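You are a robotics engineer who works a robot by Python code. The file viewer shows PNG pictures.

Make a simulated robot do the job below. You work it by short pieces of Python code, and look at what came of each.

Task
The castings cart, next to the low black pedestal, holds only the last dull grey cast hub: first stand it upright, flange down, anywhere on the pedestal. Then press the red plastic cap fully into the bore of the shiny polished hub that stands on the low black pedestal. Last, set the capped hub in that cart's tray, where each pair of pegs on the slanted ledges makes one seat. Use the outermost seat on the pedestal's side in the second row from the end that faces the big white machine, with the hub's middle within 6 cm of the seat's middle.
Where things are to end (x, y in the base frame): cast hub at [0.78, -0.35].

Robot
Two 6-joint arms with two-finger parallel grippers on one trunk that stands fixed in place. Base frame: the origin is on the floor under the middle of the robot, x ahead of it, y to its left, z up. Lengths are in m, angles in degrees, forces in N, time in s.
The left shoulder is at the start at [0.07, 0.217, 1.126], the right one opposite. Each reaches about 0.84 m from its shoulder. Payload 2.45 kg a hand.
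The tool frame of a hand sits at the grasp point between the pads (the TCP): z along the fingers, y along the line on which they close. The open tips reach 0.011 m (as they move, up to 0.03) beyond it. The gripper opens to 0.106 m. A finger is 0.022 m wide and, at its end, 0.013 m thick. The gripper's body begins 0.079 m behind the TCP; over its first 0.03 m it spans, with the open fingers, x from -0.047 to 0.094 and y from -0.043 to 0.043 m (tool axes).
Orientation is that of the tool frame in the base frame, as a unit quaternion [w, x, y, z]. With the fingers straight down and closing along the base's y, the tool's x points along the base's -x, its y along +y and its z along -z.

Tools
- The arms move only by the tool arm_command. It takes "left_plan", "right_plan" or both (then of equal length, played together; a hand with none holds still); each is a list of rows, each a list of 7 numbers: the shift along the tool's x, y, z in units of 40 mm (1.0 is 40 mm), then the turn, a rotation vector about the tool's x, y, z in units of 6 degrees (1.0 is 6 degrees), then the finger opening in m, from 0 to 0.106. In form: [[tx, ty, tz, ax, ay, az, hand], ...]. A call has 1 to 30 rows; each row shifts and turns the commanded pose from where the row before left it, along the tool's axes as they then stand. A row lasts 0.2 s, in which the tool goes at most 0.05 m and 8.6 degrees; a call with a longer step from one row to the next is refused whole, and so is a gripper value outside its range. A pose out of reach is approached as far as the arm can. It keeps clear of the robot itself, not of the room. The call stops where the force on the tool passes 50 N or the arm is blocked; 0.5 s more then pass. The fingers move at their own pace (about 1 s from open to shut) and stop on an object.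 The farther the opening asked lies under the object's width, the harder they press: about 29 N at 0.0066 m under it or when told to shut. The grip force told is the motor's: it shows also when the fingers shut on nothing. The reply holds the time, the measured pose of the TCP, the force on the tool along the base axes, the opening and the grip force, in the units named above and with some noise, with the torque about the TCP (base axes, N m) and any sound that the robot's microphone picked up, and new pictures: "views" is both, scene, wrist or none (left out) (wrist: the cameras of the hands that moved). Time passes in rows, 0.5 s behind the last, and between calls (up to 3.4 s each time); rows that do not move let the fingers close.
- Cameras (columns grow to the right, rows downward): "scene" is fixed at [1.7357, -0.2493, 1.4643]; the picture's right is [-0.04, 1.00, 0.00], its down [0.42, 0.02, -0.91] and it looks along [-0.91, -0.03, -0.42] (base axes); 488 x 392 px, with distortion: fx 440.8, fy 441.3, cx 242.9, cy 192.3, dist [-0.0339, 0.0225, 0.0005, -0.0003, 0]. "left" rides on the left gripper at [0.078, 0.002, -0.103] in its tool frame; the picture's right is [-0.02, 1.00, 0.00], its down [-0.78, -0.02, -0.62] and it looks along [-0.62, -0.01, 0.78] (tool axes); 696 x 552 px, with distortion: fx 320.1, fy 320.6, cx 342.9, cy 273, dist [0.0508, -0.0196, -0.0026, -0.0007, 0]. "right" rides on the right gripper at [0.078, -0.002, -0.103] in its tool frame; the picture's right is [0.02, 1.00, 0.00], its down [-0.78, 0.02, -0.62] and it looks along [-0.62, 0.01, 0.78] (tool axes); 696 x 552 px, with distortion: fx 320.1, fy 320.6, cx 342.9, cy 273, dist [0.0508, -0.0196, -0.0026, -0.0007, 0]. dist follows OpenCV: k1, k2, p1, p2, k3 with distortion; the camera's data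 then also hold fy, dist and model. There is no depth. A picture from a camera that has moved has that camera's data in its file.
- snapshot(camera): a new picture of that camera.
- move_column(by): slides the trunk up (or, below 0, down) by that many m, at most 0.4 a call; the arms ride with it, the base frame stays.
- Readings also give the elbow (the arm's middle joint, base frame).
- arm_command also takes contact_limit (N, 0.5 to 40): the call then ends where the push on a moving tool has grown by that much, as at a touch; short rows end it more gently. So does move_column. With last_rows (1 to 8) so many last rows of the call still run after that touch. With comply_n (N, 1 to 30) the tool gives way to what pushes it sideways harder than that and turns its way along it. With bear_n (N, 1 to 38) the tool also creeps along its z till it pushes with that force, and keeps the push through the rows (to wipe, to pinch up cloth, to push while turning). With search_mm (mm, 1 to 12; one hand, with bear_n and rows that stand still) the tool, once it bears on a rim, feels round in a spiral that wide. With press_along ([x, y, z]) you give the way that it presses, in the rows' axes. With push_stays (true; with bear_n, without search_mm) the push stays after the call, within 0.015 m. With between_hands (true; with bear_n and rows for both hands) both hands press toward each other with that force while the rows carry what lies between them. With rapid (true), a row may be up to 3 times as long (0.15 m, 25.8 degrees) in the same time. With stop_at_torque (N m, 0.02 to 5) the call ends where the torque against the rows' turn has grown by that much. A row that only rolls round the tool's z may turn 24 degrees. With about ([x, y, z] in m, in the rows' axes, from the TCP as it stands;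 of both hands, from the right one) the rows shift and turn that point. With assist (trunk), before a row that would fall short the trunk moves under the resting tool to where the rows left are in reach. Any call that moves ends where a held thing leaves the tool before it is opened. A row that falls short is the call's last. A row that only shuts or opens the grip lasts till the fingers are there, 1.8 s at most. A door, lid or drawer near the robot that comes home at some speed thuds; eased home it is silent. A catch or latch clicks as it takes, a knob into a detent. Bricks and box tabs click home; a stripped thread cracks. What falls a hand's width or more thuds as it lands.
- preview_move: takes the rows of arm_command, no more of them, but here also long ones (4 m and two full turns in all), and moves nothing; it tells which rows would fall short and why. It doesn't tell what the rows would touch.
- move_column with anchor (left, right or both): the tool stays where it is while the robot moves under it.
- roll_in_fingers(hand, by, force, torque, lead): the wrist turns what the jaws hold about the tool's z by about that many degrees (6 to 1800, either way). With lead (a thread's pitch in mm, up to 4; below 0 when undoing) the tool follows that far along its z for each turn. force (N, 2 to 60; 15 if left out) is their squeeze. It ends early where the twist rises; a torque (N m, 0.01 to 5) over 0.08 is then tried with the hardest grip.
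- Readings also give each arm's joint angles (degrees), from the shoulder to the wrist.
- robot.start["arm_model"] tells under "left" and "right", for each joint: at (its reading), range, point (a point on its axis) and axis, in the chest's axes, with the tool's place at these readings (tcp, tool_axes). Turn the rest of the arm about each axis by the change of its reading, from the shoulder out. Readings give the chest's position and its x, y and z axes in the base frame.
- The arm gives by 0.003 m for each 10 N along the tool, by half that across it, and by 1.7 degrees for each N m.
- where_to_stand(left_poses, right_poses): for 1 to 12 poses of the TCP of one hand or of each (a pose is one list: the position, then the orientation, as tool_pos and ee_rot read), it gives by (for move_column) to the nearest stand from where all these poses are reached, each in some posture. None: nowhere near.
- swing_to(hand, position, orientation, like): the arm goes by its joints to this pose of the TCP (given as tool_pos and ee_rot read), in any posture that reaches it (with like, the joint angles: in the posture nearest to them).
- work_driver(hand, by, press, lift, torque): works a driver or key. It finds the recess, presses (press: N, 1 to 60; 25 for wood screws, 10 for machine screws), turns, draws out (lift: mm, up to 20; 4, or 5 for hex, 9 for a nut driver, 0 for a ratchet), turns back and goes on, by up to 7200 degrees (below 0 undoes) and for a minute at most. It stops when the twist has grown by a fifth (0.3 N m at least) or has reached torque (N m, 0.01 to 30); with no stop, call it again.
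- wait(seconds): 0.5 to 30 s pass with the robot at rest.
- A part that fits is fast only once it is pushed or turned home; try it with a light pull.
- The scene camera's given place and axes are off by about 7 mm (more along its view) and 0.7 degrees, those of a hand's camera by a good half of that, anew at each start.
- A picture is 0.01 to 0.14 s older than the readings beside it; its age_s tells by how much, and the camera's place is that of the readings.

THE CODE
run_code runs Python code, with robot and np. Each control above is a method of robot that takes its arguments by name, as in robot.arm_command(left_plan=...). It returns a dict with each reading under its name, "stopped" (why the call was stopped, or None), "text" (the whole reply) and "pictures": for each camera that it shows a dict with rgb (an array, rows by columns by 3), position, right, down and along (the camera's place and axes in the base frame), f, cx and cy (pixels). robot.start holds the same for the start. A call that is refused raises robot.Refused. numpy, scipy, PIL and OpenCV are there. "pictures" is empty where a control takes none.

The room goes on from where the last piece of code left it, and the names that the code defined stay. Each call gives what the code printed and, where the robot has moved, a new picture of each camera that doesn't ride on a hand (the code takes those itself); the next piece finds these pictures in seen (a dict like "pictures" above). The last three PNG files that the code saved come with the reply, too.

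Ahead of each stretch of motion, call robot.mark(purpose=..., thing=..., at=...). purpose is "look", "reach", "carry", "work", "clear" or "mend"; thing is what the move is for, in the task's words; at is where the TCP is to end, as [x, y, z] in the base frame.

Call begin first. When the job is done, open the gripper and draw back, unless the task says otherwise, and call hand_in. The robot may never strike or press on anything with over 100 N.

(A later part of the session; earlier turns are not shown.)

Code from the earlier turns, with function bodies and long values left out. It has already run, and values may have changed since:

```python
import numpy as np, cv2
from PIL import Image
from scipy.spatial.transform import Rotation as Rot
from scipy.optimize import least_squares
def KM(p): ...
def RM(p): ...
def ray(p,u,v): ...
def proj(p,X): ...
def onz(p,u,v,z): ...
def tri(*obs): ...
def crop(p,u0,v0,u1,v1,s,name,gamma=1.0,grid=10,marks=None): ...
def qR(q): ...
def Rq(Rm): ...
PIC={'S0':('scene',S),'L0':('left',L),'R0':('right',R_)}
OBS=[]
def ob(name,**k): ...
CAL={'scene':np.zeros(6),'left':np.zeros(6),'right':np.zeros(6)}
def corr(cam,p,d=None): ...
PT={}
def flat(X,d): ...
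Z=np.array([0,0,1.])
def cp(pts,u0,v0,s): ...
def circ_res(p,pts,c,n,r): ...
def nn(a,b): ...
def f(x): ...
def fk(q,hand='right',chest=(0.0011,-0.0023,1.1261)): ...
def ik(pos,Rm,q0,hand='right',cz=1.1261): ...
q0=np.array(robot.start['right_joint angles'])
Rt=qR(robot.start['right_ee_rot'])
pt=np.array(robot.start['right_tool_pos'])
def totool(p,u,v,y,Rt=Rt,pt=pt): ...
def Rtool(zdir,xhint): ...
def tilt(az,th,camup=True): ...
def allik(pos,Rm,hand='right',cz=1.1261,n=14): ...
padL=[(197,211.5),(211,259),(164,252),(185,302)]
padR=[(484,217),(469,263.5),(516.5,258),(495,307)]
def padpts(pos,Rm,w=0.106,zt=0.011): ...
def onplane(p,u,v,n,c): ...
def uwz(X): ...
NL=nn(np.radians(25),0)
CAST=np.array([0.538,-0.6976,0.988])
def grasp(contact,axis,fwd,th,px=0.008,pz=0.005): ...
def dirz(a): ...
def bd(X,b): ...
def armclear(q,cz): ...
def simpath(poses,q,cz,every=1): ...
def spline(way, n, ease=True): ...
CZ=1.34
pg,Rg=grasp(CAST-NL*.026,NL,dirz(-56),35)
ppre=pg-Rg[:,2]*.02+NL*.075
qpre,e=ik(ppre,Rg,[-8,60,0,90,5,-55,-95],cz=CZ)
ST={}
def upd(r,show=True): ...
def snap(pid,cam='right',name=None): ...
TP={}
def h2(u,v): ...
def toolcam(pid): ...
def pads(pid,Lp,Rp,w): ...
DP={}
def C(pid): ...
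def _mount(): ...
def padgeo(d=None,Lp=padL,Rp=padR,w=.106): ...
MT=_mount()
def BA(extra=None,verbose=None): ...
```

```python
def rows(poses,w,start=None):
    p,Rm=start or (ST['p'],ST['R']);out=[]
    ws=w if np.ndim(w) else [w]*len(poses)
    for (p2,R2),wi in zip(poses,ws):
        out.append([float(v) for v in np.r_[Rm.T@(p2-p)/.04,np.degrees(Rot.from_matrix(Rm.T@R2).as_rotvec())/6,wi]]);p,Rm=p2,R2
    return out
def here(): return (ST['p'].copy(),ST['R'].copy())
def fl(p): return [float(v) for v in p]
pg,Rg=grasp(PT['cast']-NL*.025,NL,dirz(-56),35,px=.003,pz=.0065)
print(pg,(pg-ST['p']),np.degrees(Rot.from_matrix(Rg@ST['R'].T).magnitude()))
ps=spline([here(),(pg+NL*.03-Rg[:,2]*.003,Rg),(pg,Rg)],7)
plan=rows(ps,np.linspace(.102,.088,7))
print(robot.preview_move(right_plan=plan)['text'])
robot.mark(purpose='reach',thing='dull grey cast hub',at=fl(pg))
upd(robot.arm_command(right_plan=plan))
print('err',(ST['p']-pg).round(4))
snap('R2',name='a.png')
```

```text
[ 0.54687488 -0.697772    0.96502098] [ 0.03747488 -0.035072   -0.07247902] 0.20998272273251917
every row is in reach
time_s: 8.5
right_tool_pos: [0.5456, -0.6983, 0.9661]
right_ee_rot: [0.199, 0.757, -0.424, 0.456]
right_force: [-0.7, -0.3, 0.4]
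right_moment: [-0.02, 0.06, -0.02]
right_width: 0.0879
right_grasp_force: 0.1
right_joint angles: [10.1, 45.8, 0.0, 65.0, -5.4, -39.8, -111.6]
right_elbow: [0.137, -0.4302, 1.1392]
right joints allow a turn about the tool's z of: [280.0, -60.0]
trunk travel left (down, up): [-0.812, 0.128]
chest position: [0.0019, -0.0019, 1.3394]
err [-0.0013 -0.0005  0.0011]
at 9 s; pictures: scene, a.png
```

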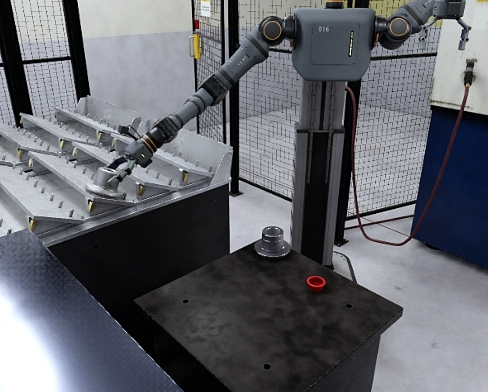

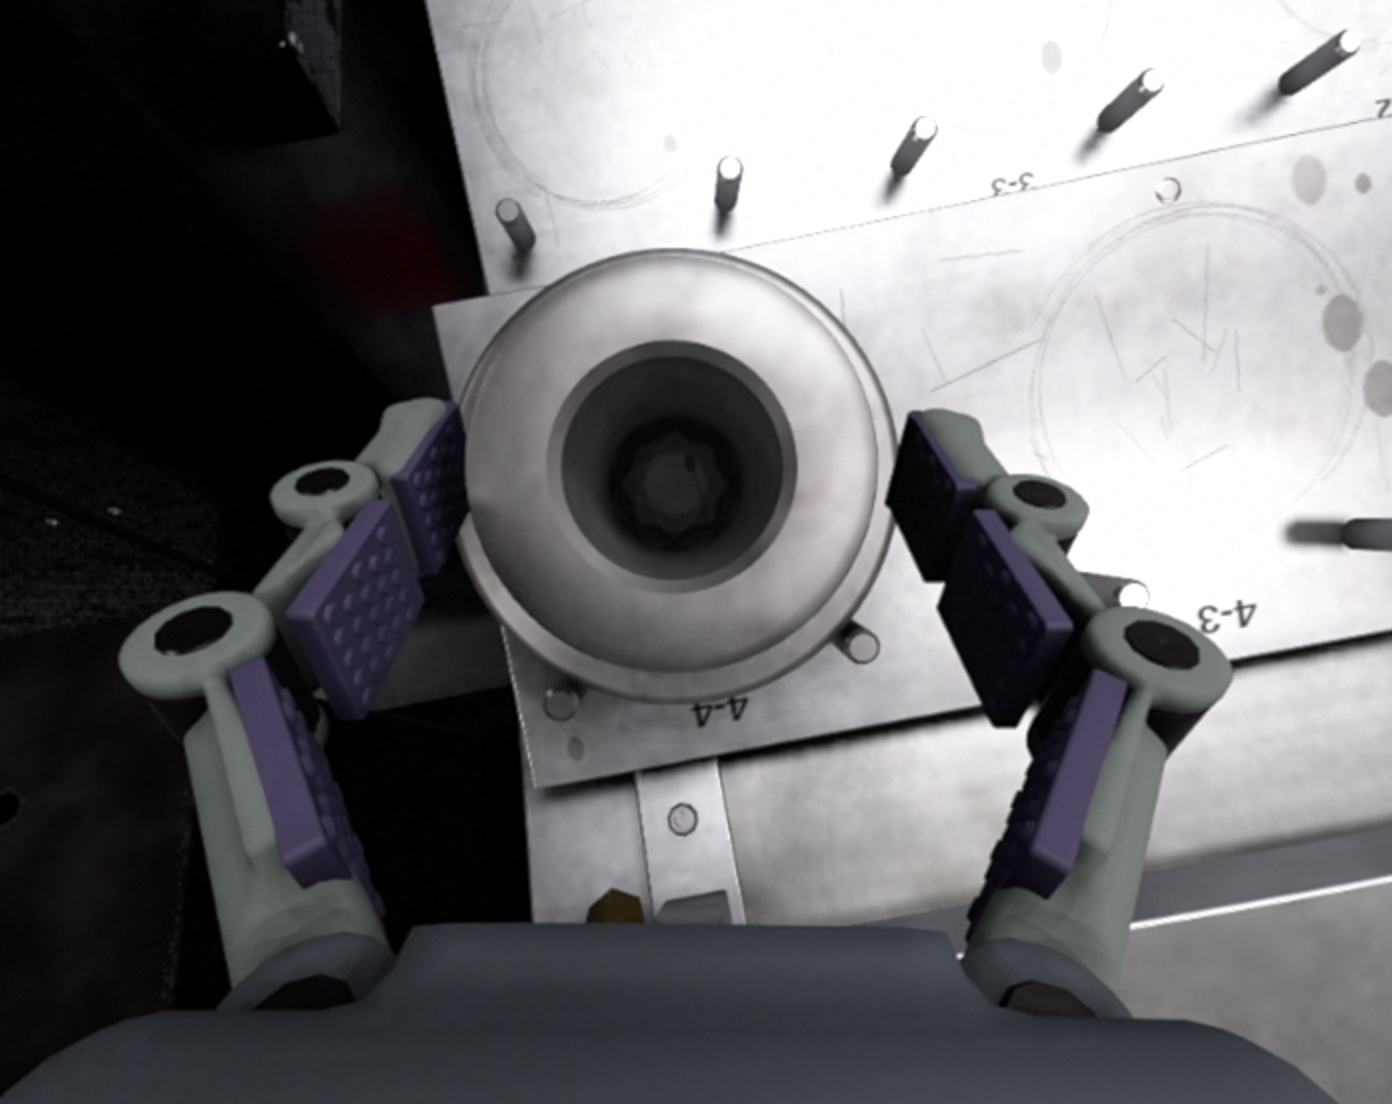

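```python
robot.mark(purpose='reach',thing='dull grey cast hub',at=fl(ST['p']))
upd(robot.arm_command(right_plan=[[0,0,0,0,0,0,0.0]]))
snap('R3')
assert 0.055<ST['r']['right_width']<0.075
p0,R0=here();GRIP0=here()
robot.mark(purpose='carry',thing='dull grey cast hub',at=[0.772,-0.345,0.781])
upd(robot.arm_command(right_plan=rows(spline([here(),(p0+NL*.03+Z*.008,R0)],5),0.0)))
snap('R4',name='b.png');Image.fromarray(PIC['R3'][1]['rgb']).resize((1392,1104),Image.BICUBIC).save('a.png')
```

```text
time_s: 9.7
right_tool_pos: [0.5472, -0.6957, 0.9677]
right_ee_rot: [0.197, 0.757, -0.423, 0.458]
right_force: [1.9, 3.2, -0.2]
right_mean force: [0.72, 1.82, 0.34]
right_moment: [-0.07, -0.01, 0.15]
right_width: 0.0686
right_grasp_force: 29.2
right_joint angles: [10.1, 45.9, 0.0, 65.2, -5.1, -39.8, -111.7]
right_elbow: [0.137, -0.4302, 1.1392]
right joints allow a turn about the tool's z of: [280.0, -60.0]
trunk travel left (down, up): [-0.812, 0.128]
chest position: [0.0028, 0.0001, 1.3396]
time_s: 11.9
right_tool_pos: [0.5358, -0.6863, 1.0036]
right_ee_rot: [0.197, 0.756, -0.425, 0.458]
right_force: [-1.2, 2.4, 1.9]
right_moment: [0.08, -0.09, 0.2]
right_width: 0.0686
right_grasp_force: 28.8
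right_joint angles: [4.0, 52.1, 0.0, 75.7, 0.0, -46.5, -108.5]
right_elbow: [0.1107, -0.4499, 1.1581]
right joints allow a turn about the tool's z of: [280.0, -60.0]
trunk travel left (down, up): [-0.812, 0.128]
chest position: [0.002, 0.0001, 1.3378]
at 12 s; pictures: scene, b.png, a.png
```

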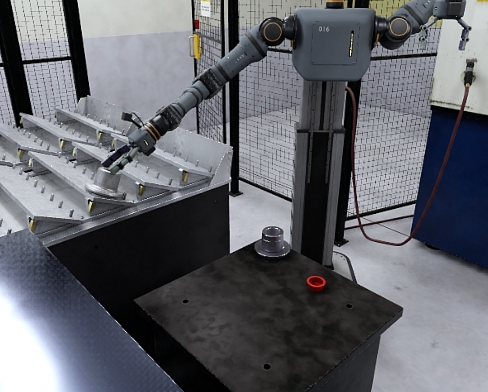

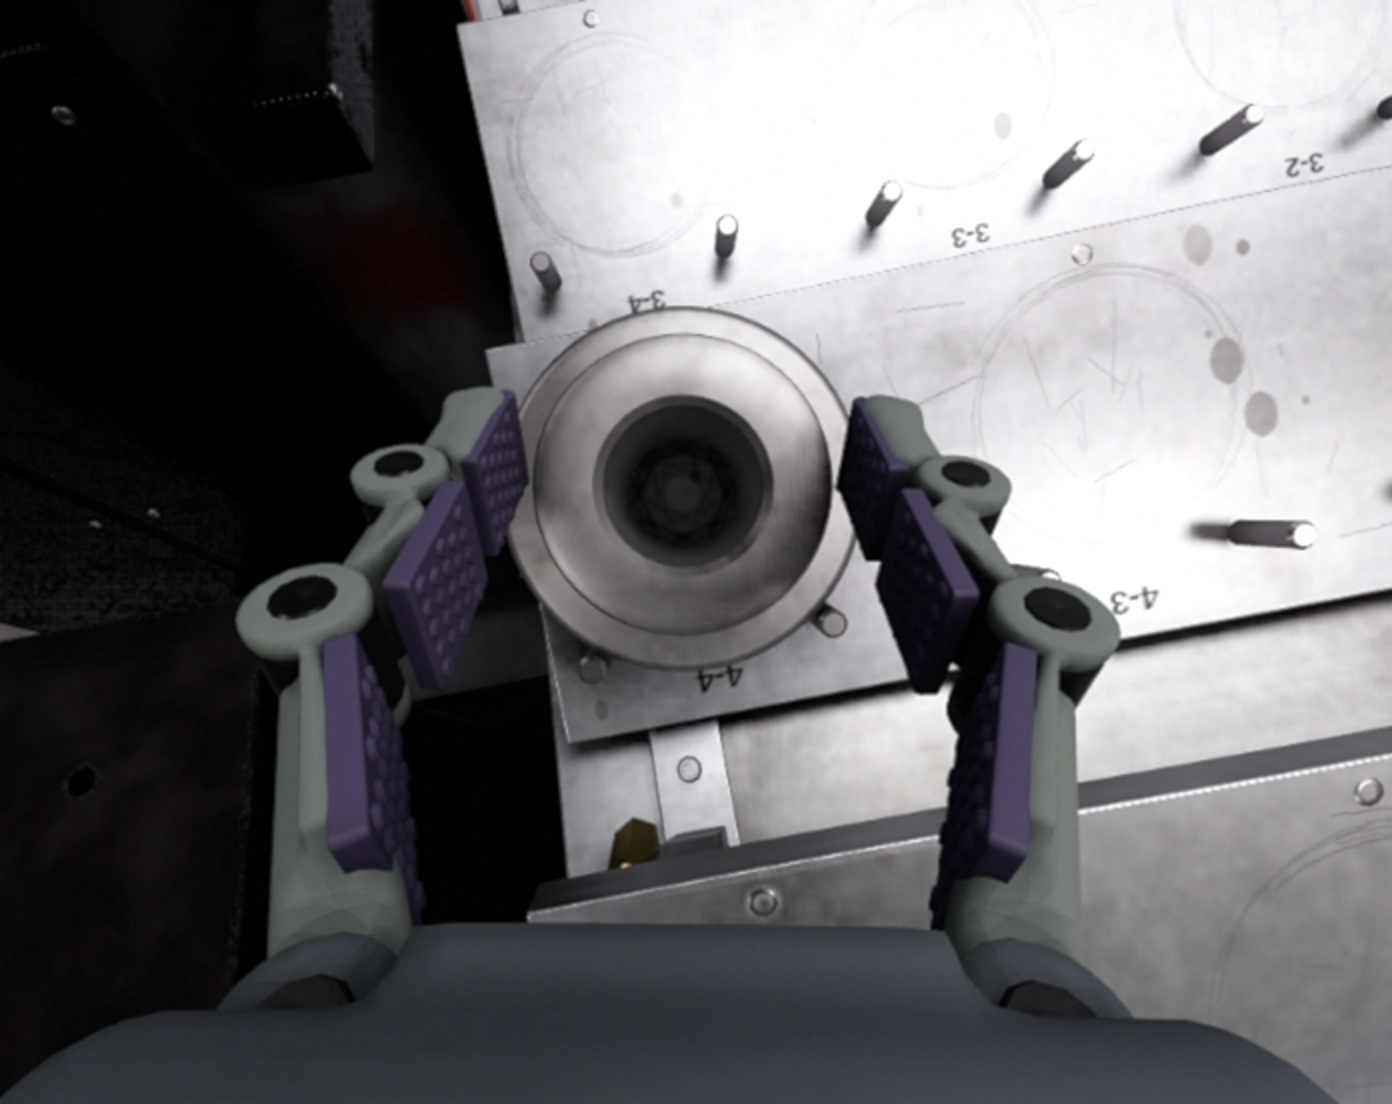

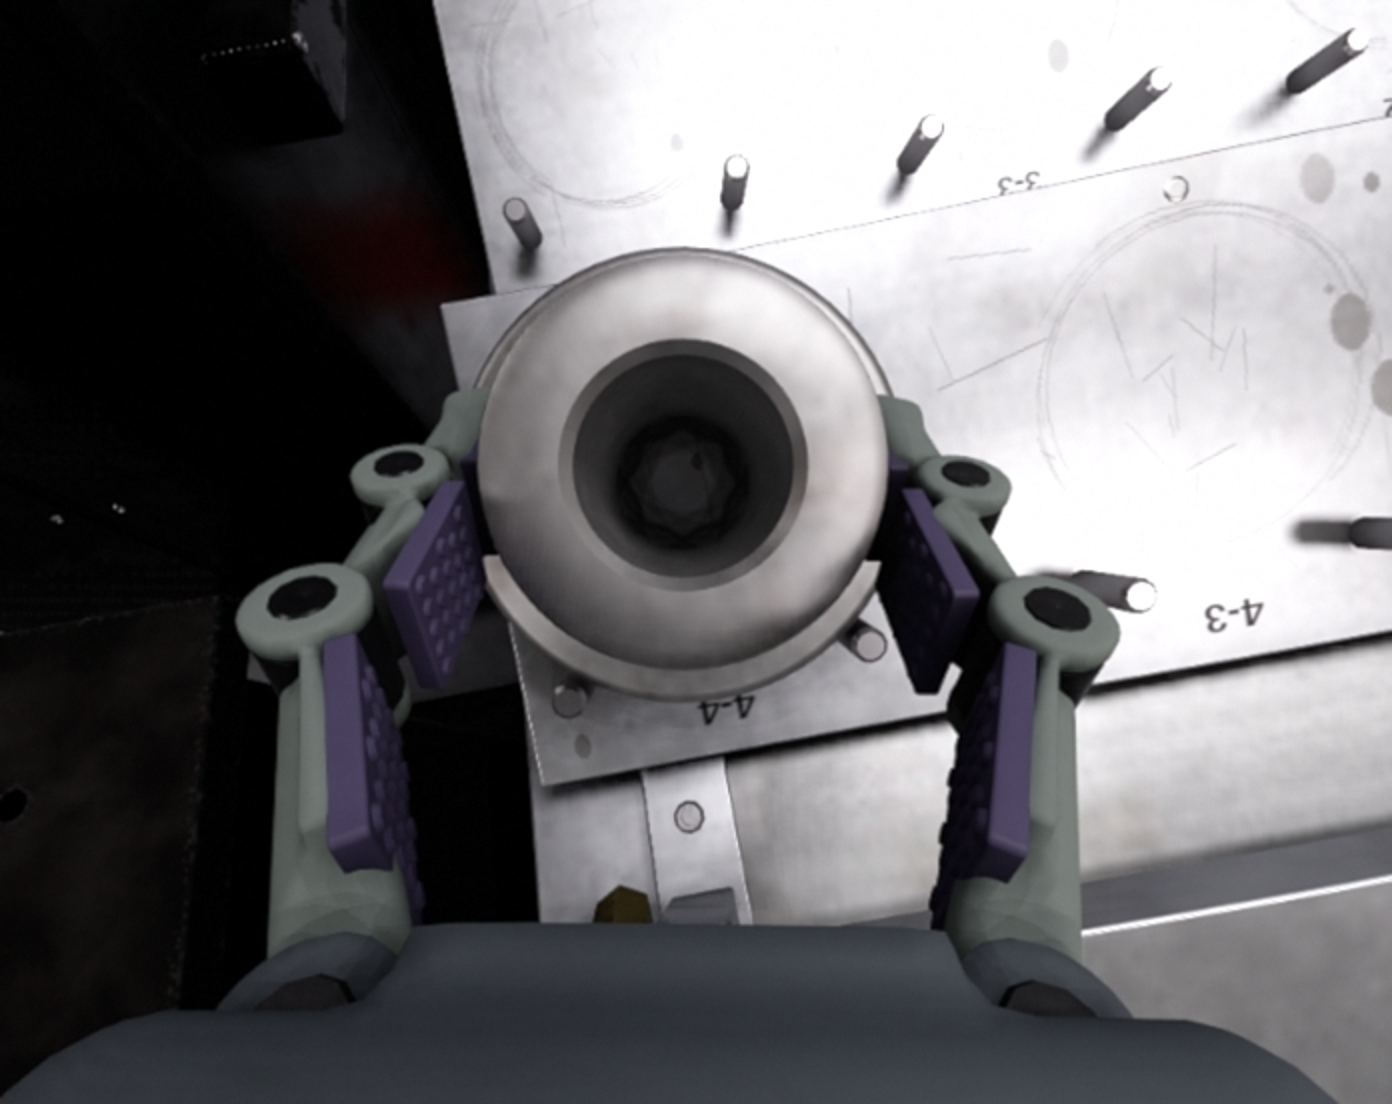

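```python
print(ST['r']['stopped']); print(ST['r']['text'])
r=robot.snapshot(camera='right');print(r['text'])
upd(robot.wait(seconds=0.5))
snap('R5');snap('S5','scene')
crop(C('R5'),220,140,470,360,6,'a.png',0.8,20)
crop(C('S5'),70,105,180,210,12,'b.png',1,10)
```

```text
None
time_s: 11.9
left_tool_pos: [0.3063, 0.3038, 1.3173]
left_ee_rot: [-0.001, 0.003, 1.0, 0.0]
left_force: [-0.1, 0.8, -0.6]
left_moment: [-0.01, 0.01, -0.01]
left_width: 0.1056
left_grasp_force: 0.1
left_joint angles: [25.5, 131.5, 0.0, 129.6, 137.3, -87.2, 28.4]
left_elbow: [0.0134, 0.4379, 1.5286]
right_tool_pos: [0.5358, -0.6863, 1.0036]
right_ee_rot: [0.197, 0.756, -0.425, 0.458]
right_force: [-1.2, 2.4, 1.9]
right_moment: [0.08, -0.09, 0.2]
right_width: 0.0686
right_grasp_force: 28.8
right_joint angles: [4.0, 52.1, 0.0, 75.7, 0.0, -46.5, -108.5]
right_elbow: [0.1107, -0.4499, 1.1581]
right joints allow a turn about the tool's z of: [280.0, -60.0]
trunk travel left (down, up): [-0.812, 0.128]
chest position: [0.002, 0.0001, 1.3378]
chest axes: [[1.0, 0.0001, -0.0016], [-0.0001, 1.0, -0.0003], [0.0016, 0.0003, 1.0]]
taken
time_s: 12.4
right_tool_pos: [0.5358, -0.6864, 1.0036]
right_ee_rot: [0.197, 0.756, -0.425, 0.458]
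right_force: [-1.1, 2.1, 0.4]
right_mean force: [-0.88, 2.97, 2.35]
right_moment: [0.2, -0.35, 0.56]
right_width: 0.0686
right_grasp_force: 28.4
right_joint angles: [4.0, 52.0, 0.0, 75.7, 0.1, -46.4, -108.6]
right_elbow: [0.1107, -0.4499, 1.1581]
trunk travel left (down, up): [-0.812, 0.128]
chest position: [0.0018, -0.0, 1.3377]
at 12 s; pictures: scene, a.png, b.png
```

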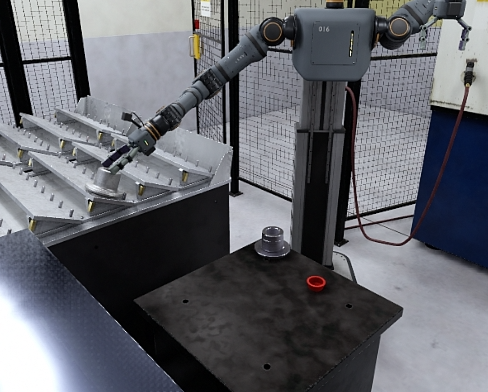

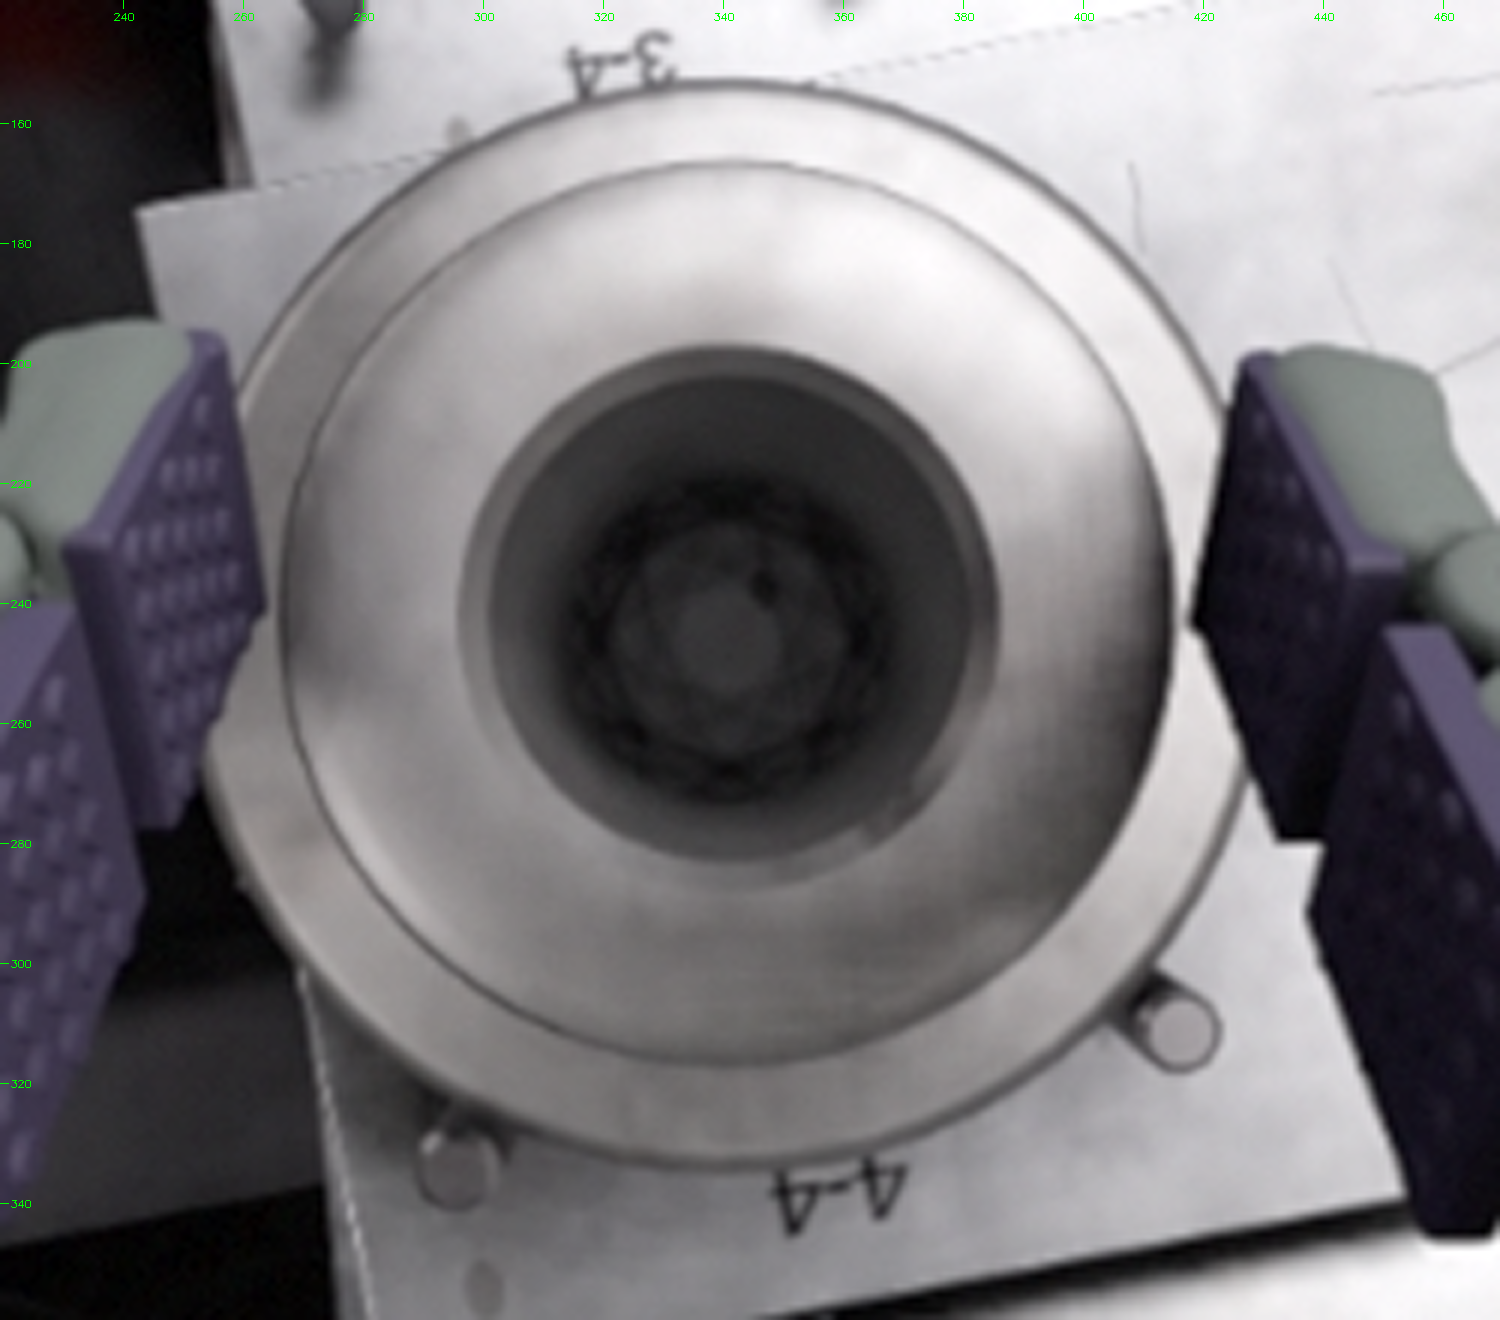

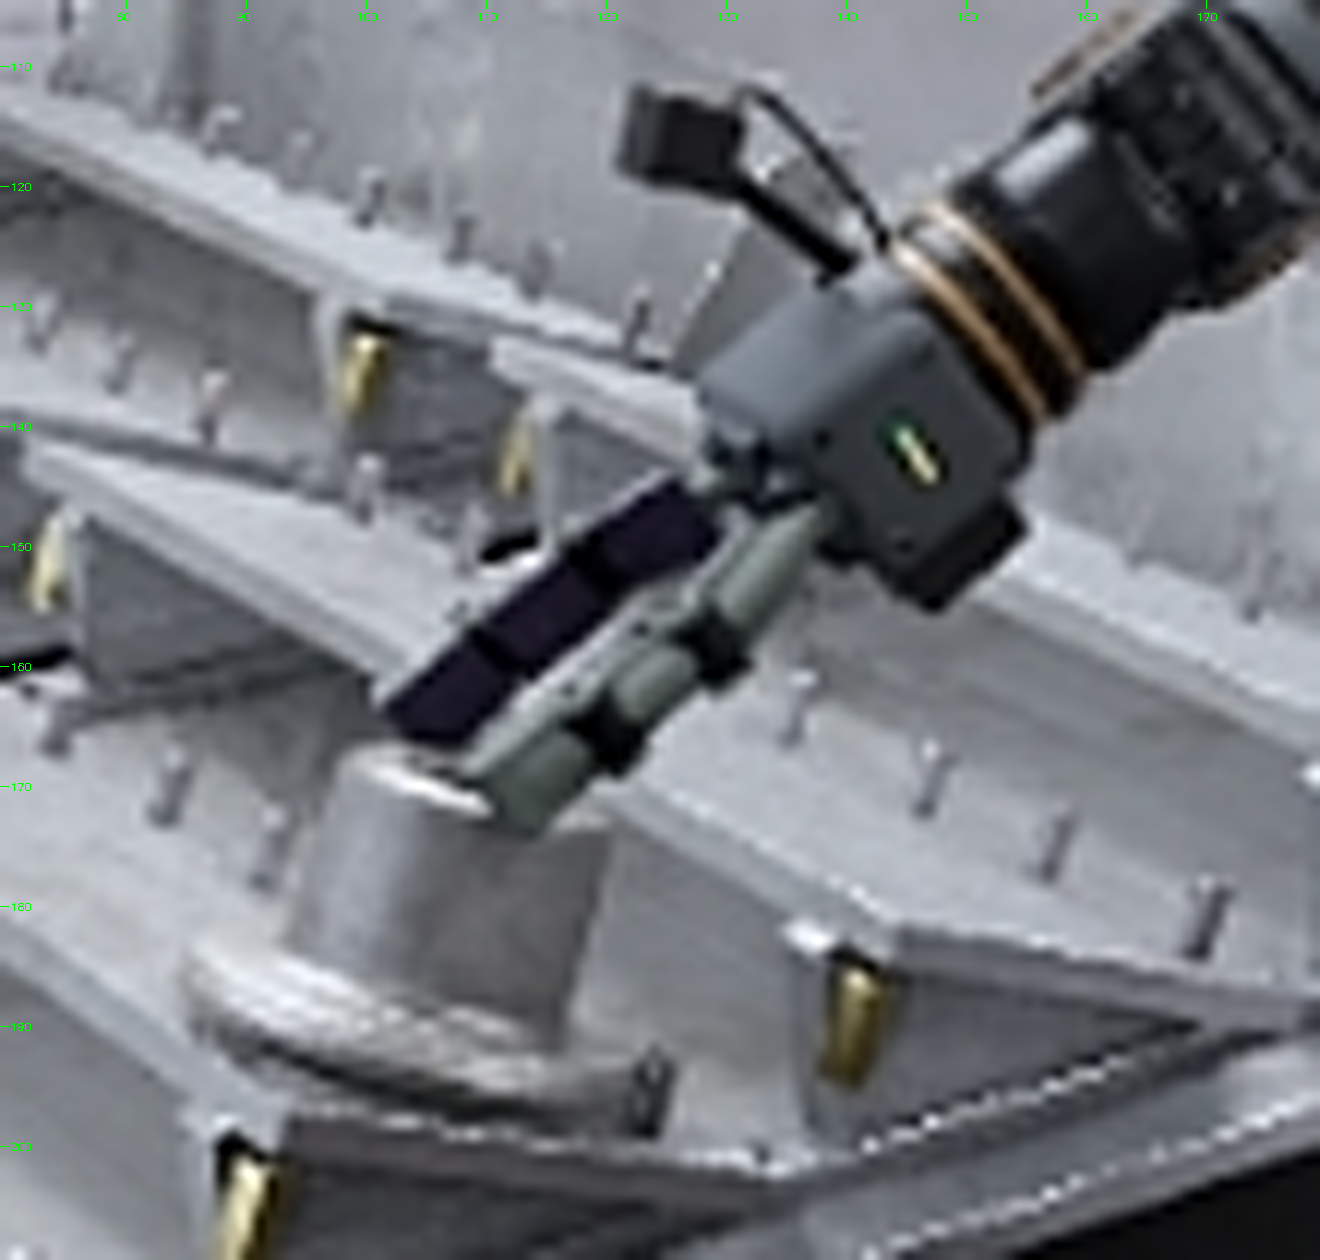

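```python
pg2=GRIP0[0]-NL*.008
pg2=pg2+Rg[:,2]*0.001
robot.mark(purpose='mend',thing='dull grey cast hub',at=fl(pg2))
ps=[here()]*2+spline([here(),(pg2,Rg)],5)
upd(robot.arm_command(right_plan=rows(ps,.086),contact_limit=12))
print('stopped',ST['r']['stopped'],(ST['p']-pg2).round(4))
snap('R6',name='a.png')
if ST['r']['stopped'] is None:
    upd(robot.arm_command(right_plan=[[0,0,0,0,0,0,0.0]]*3))
    snap('R7');GRIP0=here()
    upd(robot.arm_command(right_plan=rows(spline([here(),(ST['p']+Z*.005,ST['R'])],2)+[(ST['p']+Z*.005,ST['R'])]*2,0.0)))
    snap('R8',name='b.png')
```

```text
time_s: 16.5
right_tool_pos: [0.5517, -0.7005, 0.9577]
right_ee_rot: [0.199, 0.755, -0.428, 0.455]
right_force: [0.2, 0.4, -0.1]
right_moment: [-0.02, 0.0, 0.02]
right_width: 0.0858
right_grasp_force: 0.1
right_joint angles: [12.9, 44.1, 0.0, 61.1, -6.8, -38.1, -112.5]
right_elbow: [0.1489, -0.4259, 1.1381]
right joints allow a turn about the tool's z of: [280.0, -60.0]
trunk travel left (down, up): [-0.811, 0.129]
chest position: [0.0025, -0.0002, 1.3386]
stopped None [ 0.0016 -0.0017 -0.0022]
time_s: 17.8
right_tool_pos: [0.5526, -0.7015, 0.9577]
right_ee_rot: [0.198, 0.755, -0.426, 0.458]
right_force: [3.4, -0.2, 1.8]
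right_mean force: [0.98, -0.28, 0.74]
right_moment: [0.07, -0.25, -0.07]
right_width: 0.0691
right_grasp_force: 28.7
right_joint angles: [12.8, 44.1, 0.0, 61.1, -7.0, -37.9, -112.3]
right_elbow: [0.1489, -0.4259, 1.1381]
right joints allow a turn about the tool's z of: [280.0, -60.0]
trunk travel left (down, up): [-0.811, 0.129]
chest position: [0.0029, -0.0003, 1.3386]
time_s: 18.6
right_tool_pos: [0.5527, -0.7016, 0.9579]
right_ee_rot: [0.197, 0.758, -0.427, 0.452]
right_force: [0.8, 2.1, -6.2]
right_mean force: [0.37, 1.66, -5.87]
right_moment: [0.03, 0.23, -0.42]
right_width: 0.0691
right_grasp_force: 28.2
right_joint angles: [12.8, 44.4, 0.0, 61.5, -5.7, -38.4, -113.3]
right_elbow: [0.1444, -0.4242, 1.1399]
right joints allow a turn about the tool's z of: [280.0, -60.0]
trunk travel left (down, up): [-0.811, 0.129]
chest position: [0.0034, -0.001, 1.3385]
at 19 s; pictures: scene, a.png, b.png
```

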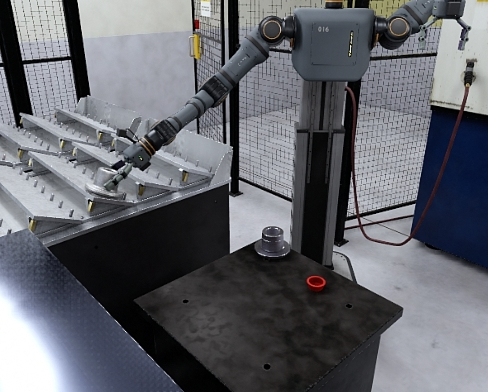

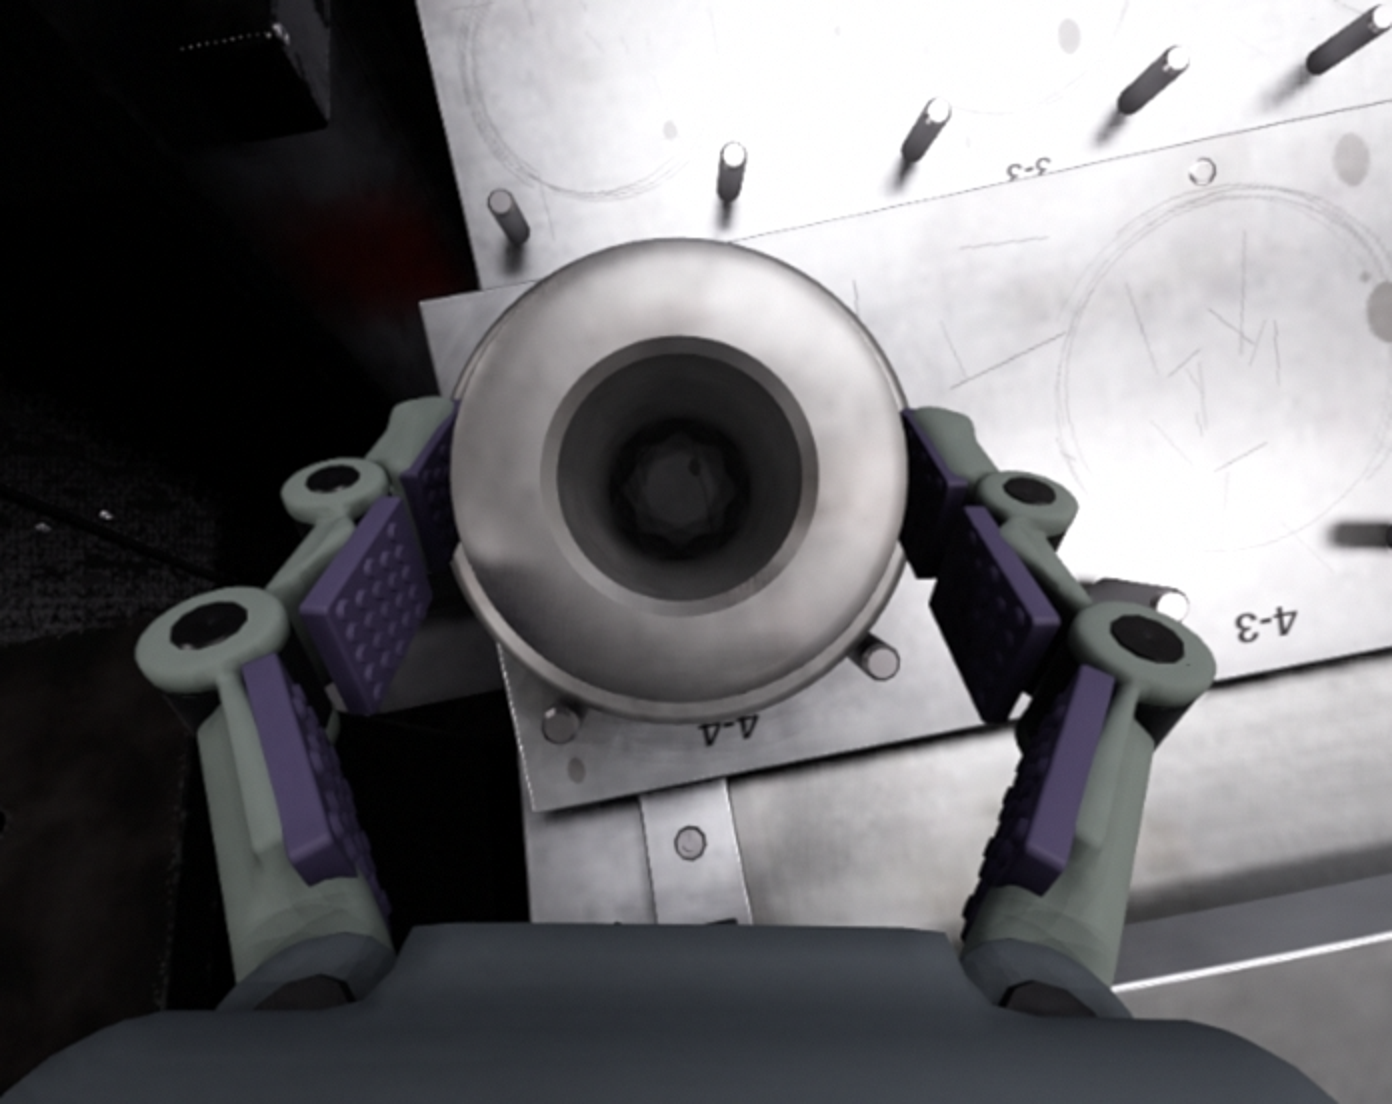

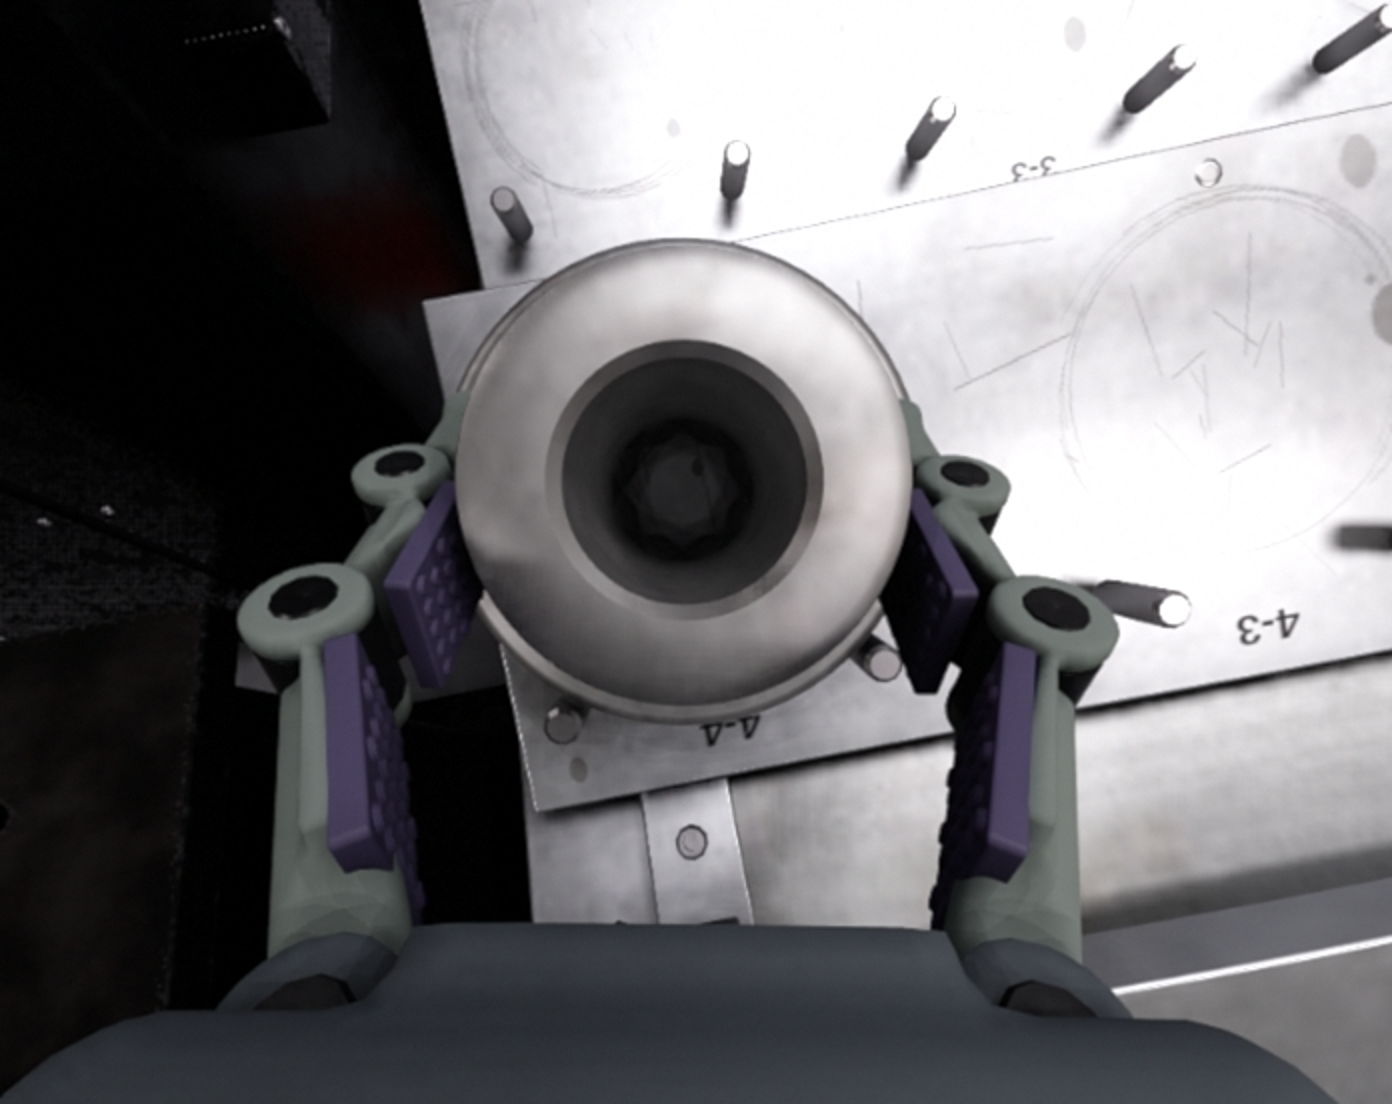

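```python
robot.mark(purpose='carry',thing='dull grey cast hub',at=[0.772,-0.345,0.775])
d=(Z*.7+NL*.3);d/=np.linalg.norm(d)
tgt=(ST['p']+d*.010,ST['R'])
upd(robot.arm_command(right_plan=rows(spline([here(),tgt],4)+[tgt]*2,0.0)))
snap('R9',name='b.png')
```

```text
time_s: 20.4
right_tool_pos: [0.5532, -0.7034, 0.9654]
right_ee_rot: [0.2, 0.759, -0.428, 0.448]
right_force: [0.3, -0.3, -22.3]
right_mean force: [0.42, 0.55, -21.68]
right_moment: [0.23, 0.17, -0.01]
right_width: 0.0691
right_grasp_force: 28.5
right_joint angles: [12.1, 45.5, 0.0, 63.6, -4.3, -40.4, -113.9]
right_elbow: [0.1401, -0.4291, 1.1404]
right joints allow a turn about the tool's z of: [280.0, -60.0]
trunk travel left (down, up): [-0.811, 0.129]
chest position: [0.0064, -0.0051, 1.3387]
at 20 s; pictures: scene, b.png
```

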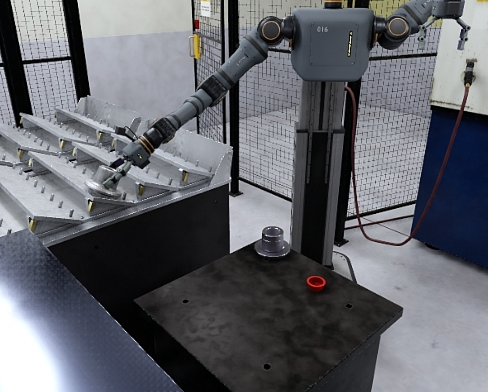

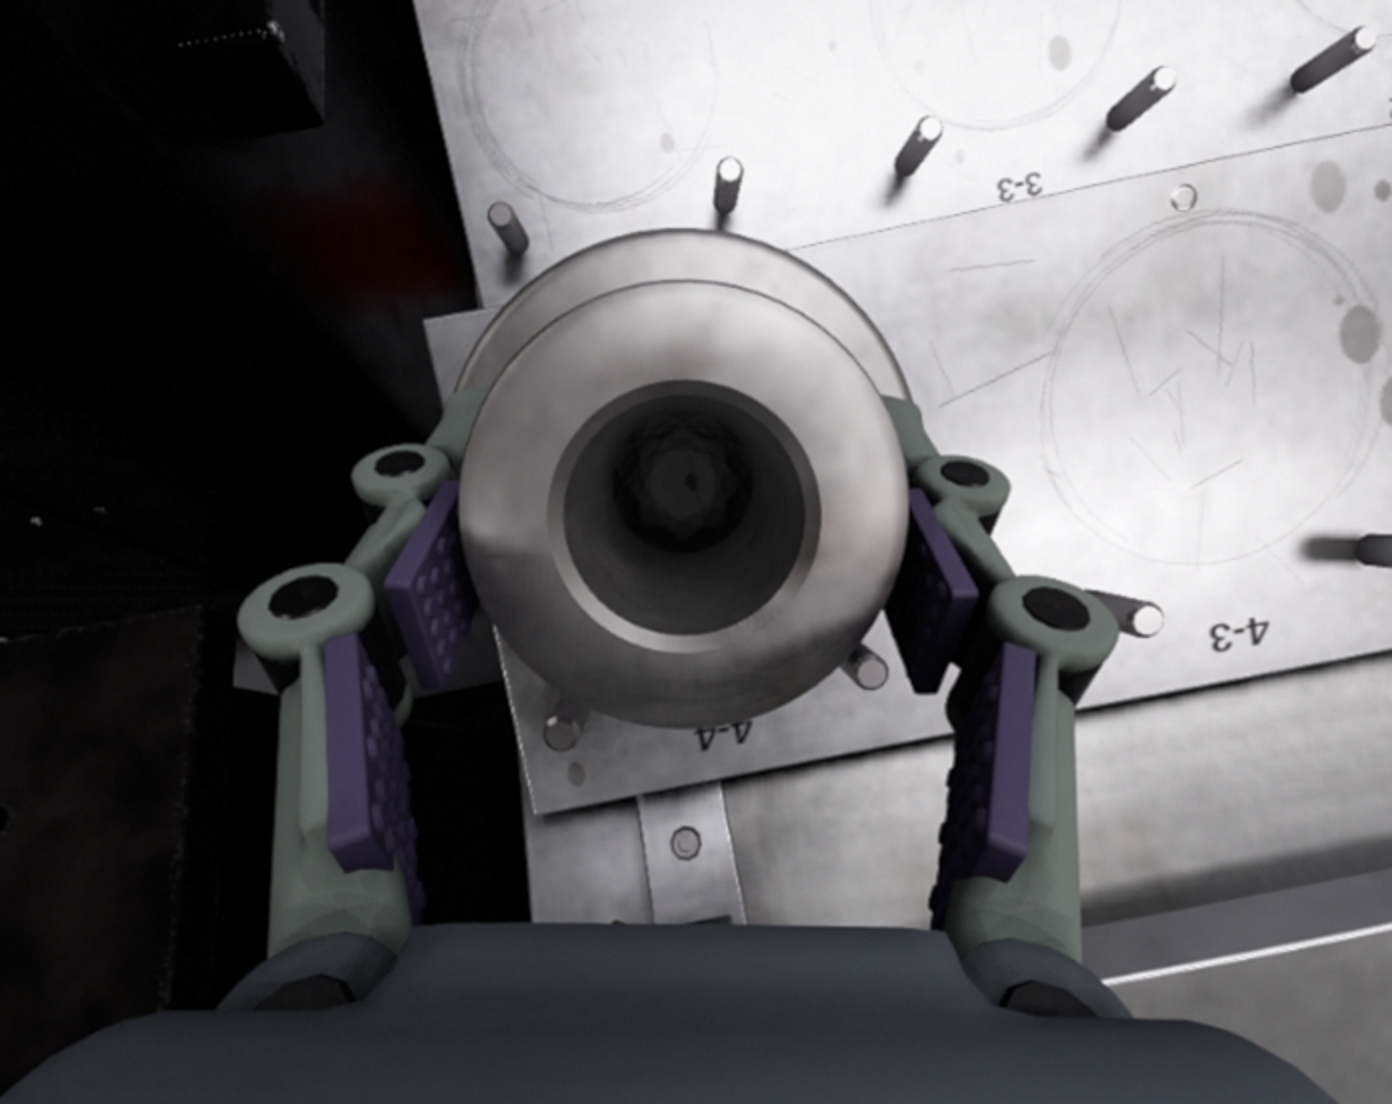

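```python
for i in range(2):
    r=robot.wait(seconds=0.7);upd(r,False);print(r['time_s'],r['right_tool_pos'],r['right_force'],r['right_mean force'],r['right_moment'],r['right_width'],r['right_grasp_force'])
snap('R10',name='b.png');snap('S10','scene')
crop(C('S10'),70,130,170,215,14,'a.png',1,10)
```

```text
21.1 [0.5536, -0.7032, 0.9658] [-1.1, 0.1, -21.6] [-0.47, 0.77, -21.53] [0.23, 0.18, 0.02] 0.0691 28.3
21.8 [0.5537, -0.7032, 0.9658] [-0.9, 0.4, -20.8] [-0.74, 0.6, -21.45] [0.23, 0.2, 0.01] 0.0691 28.6
at 22 s; pictures: scene, b.png, a.png
```

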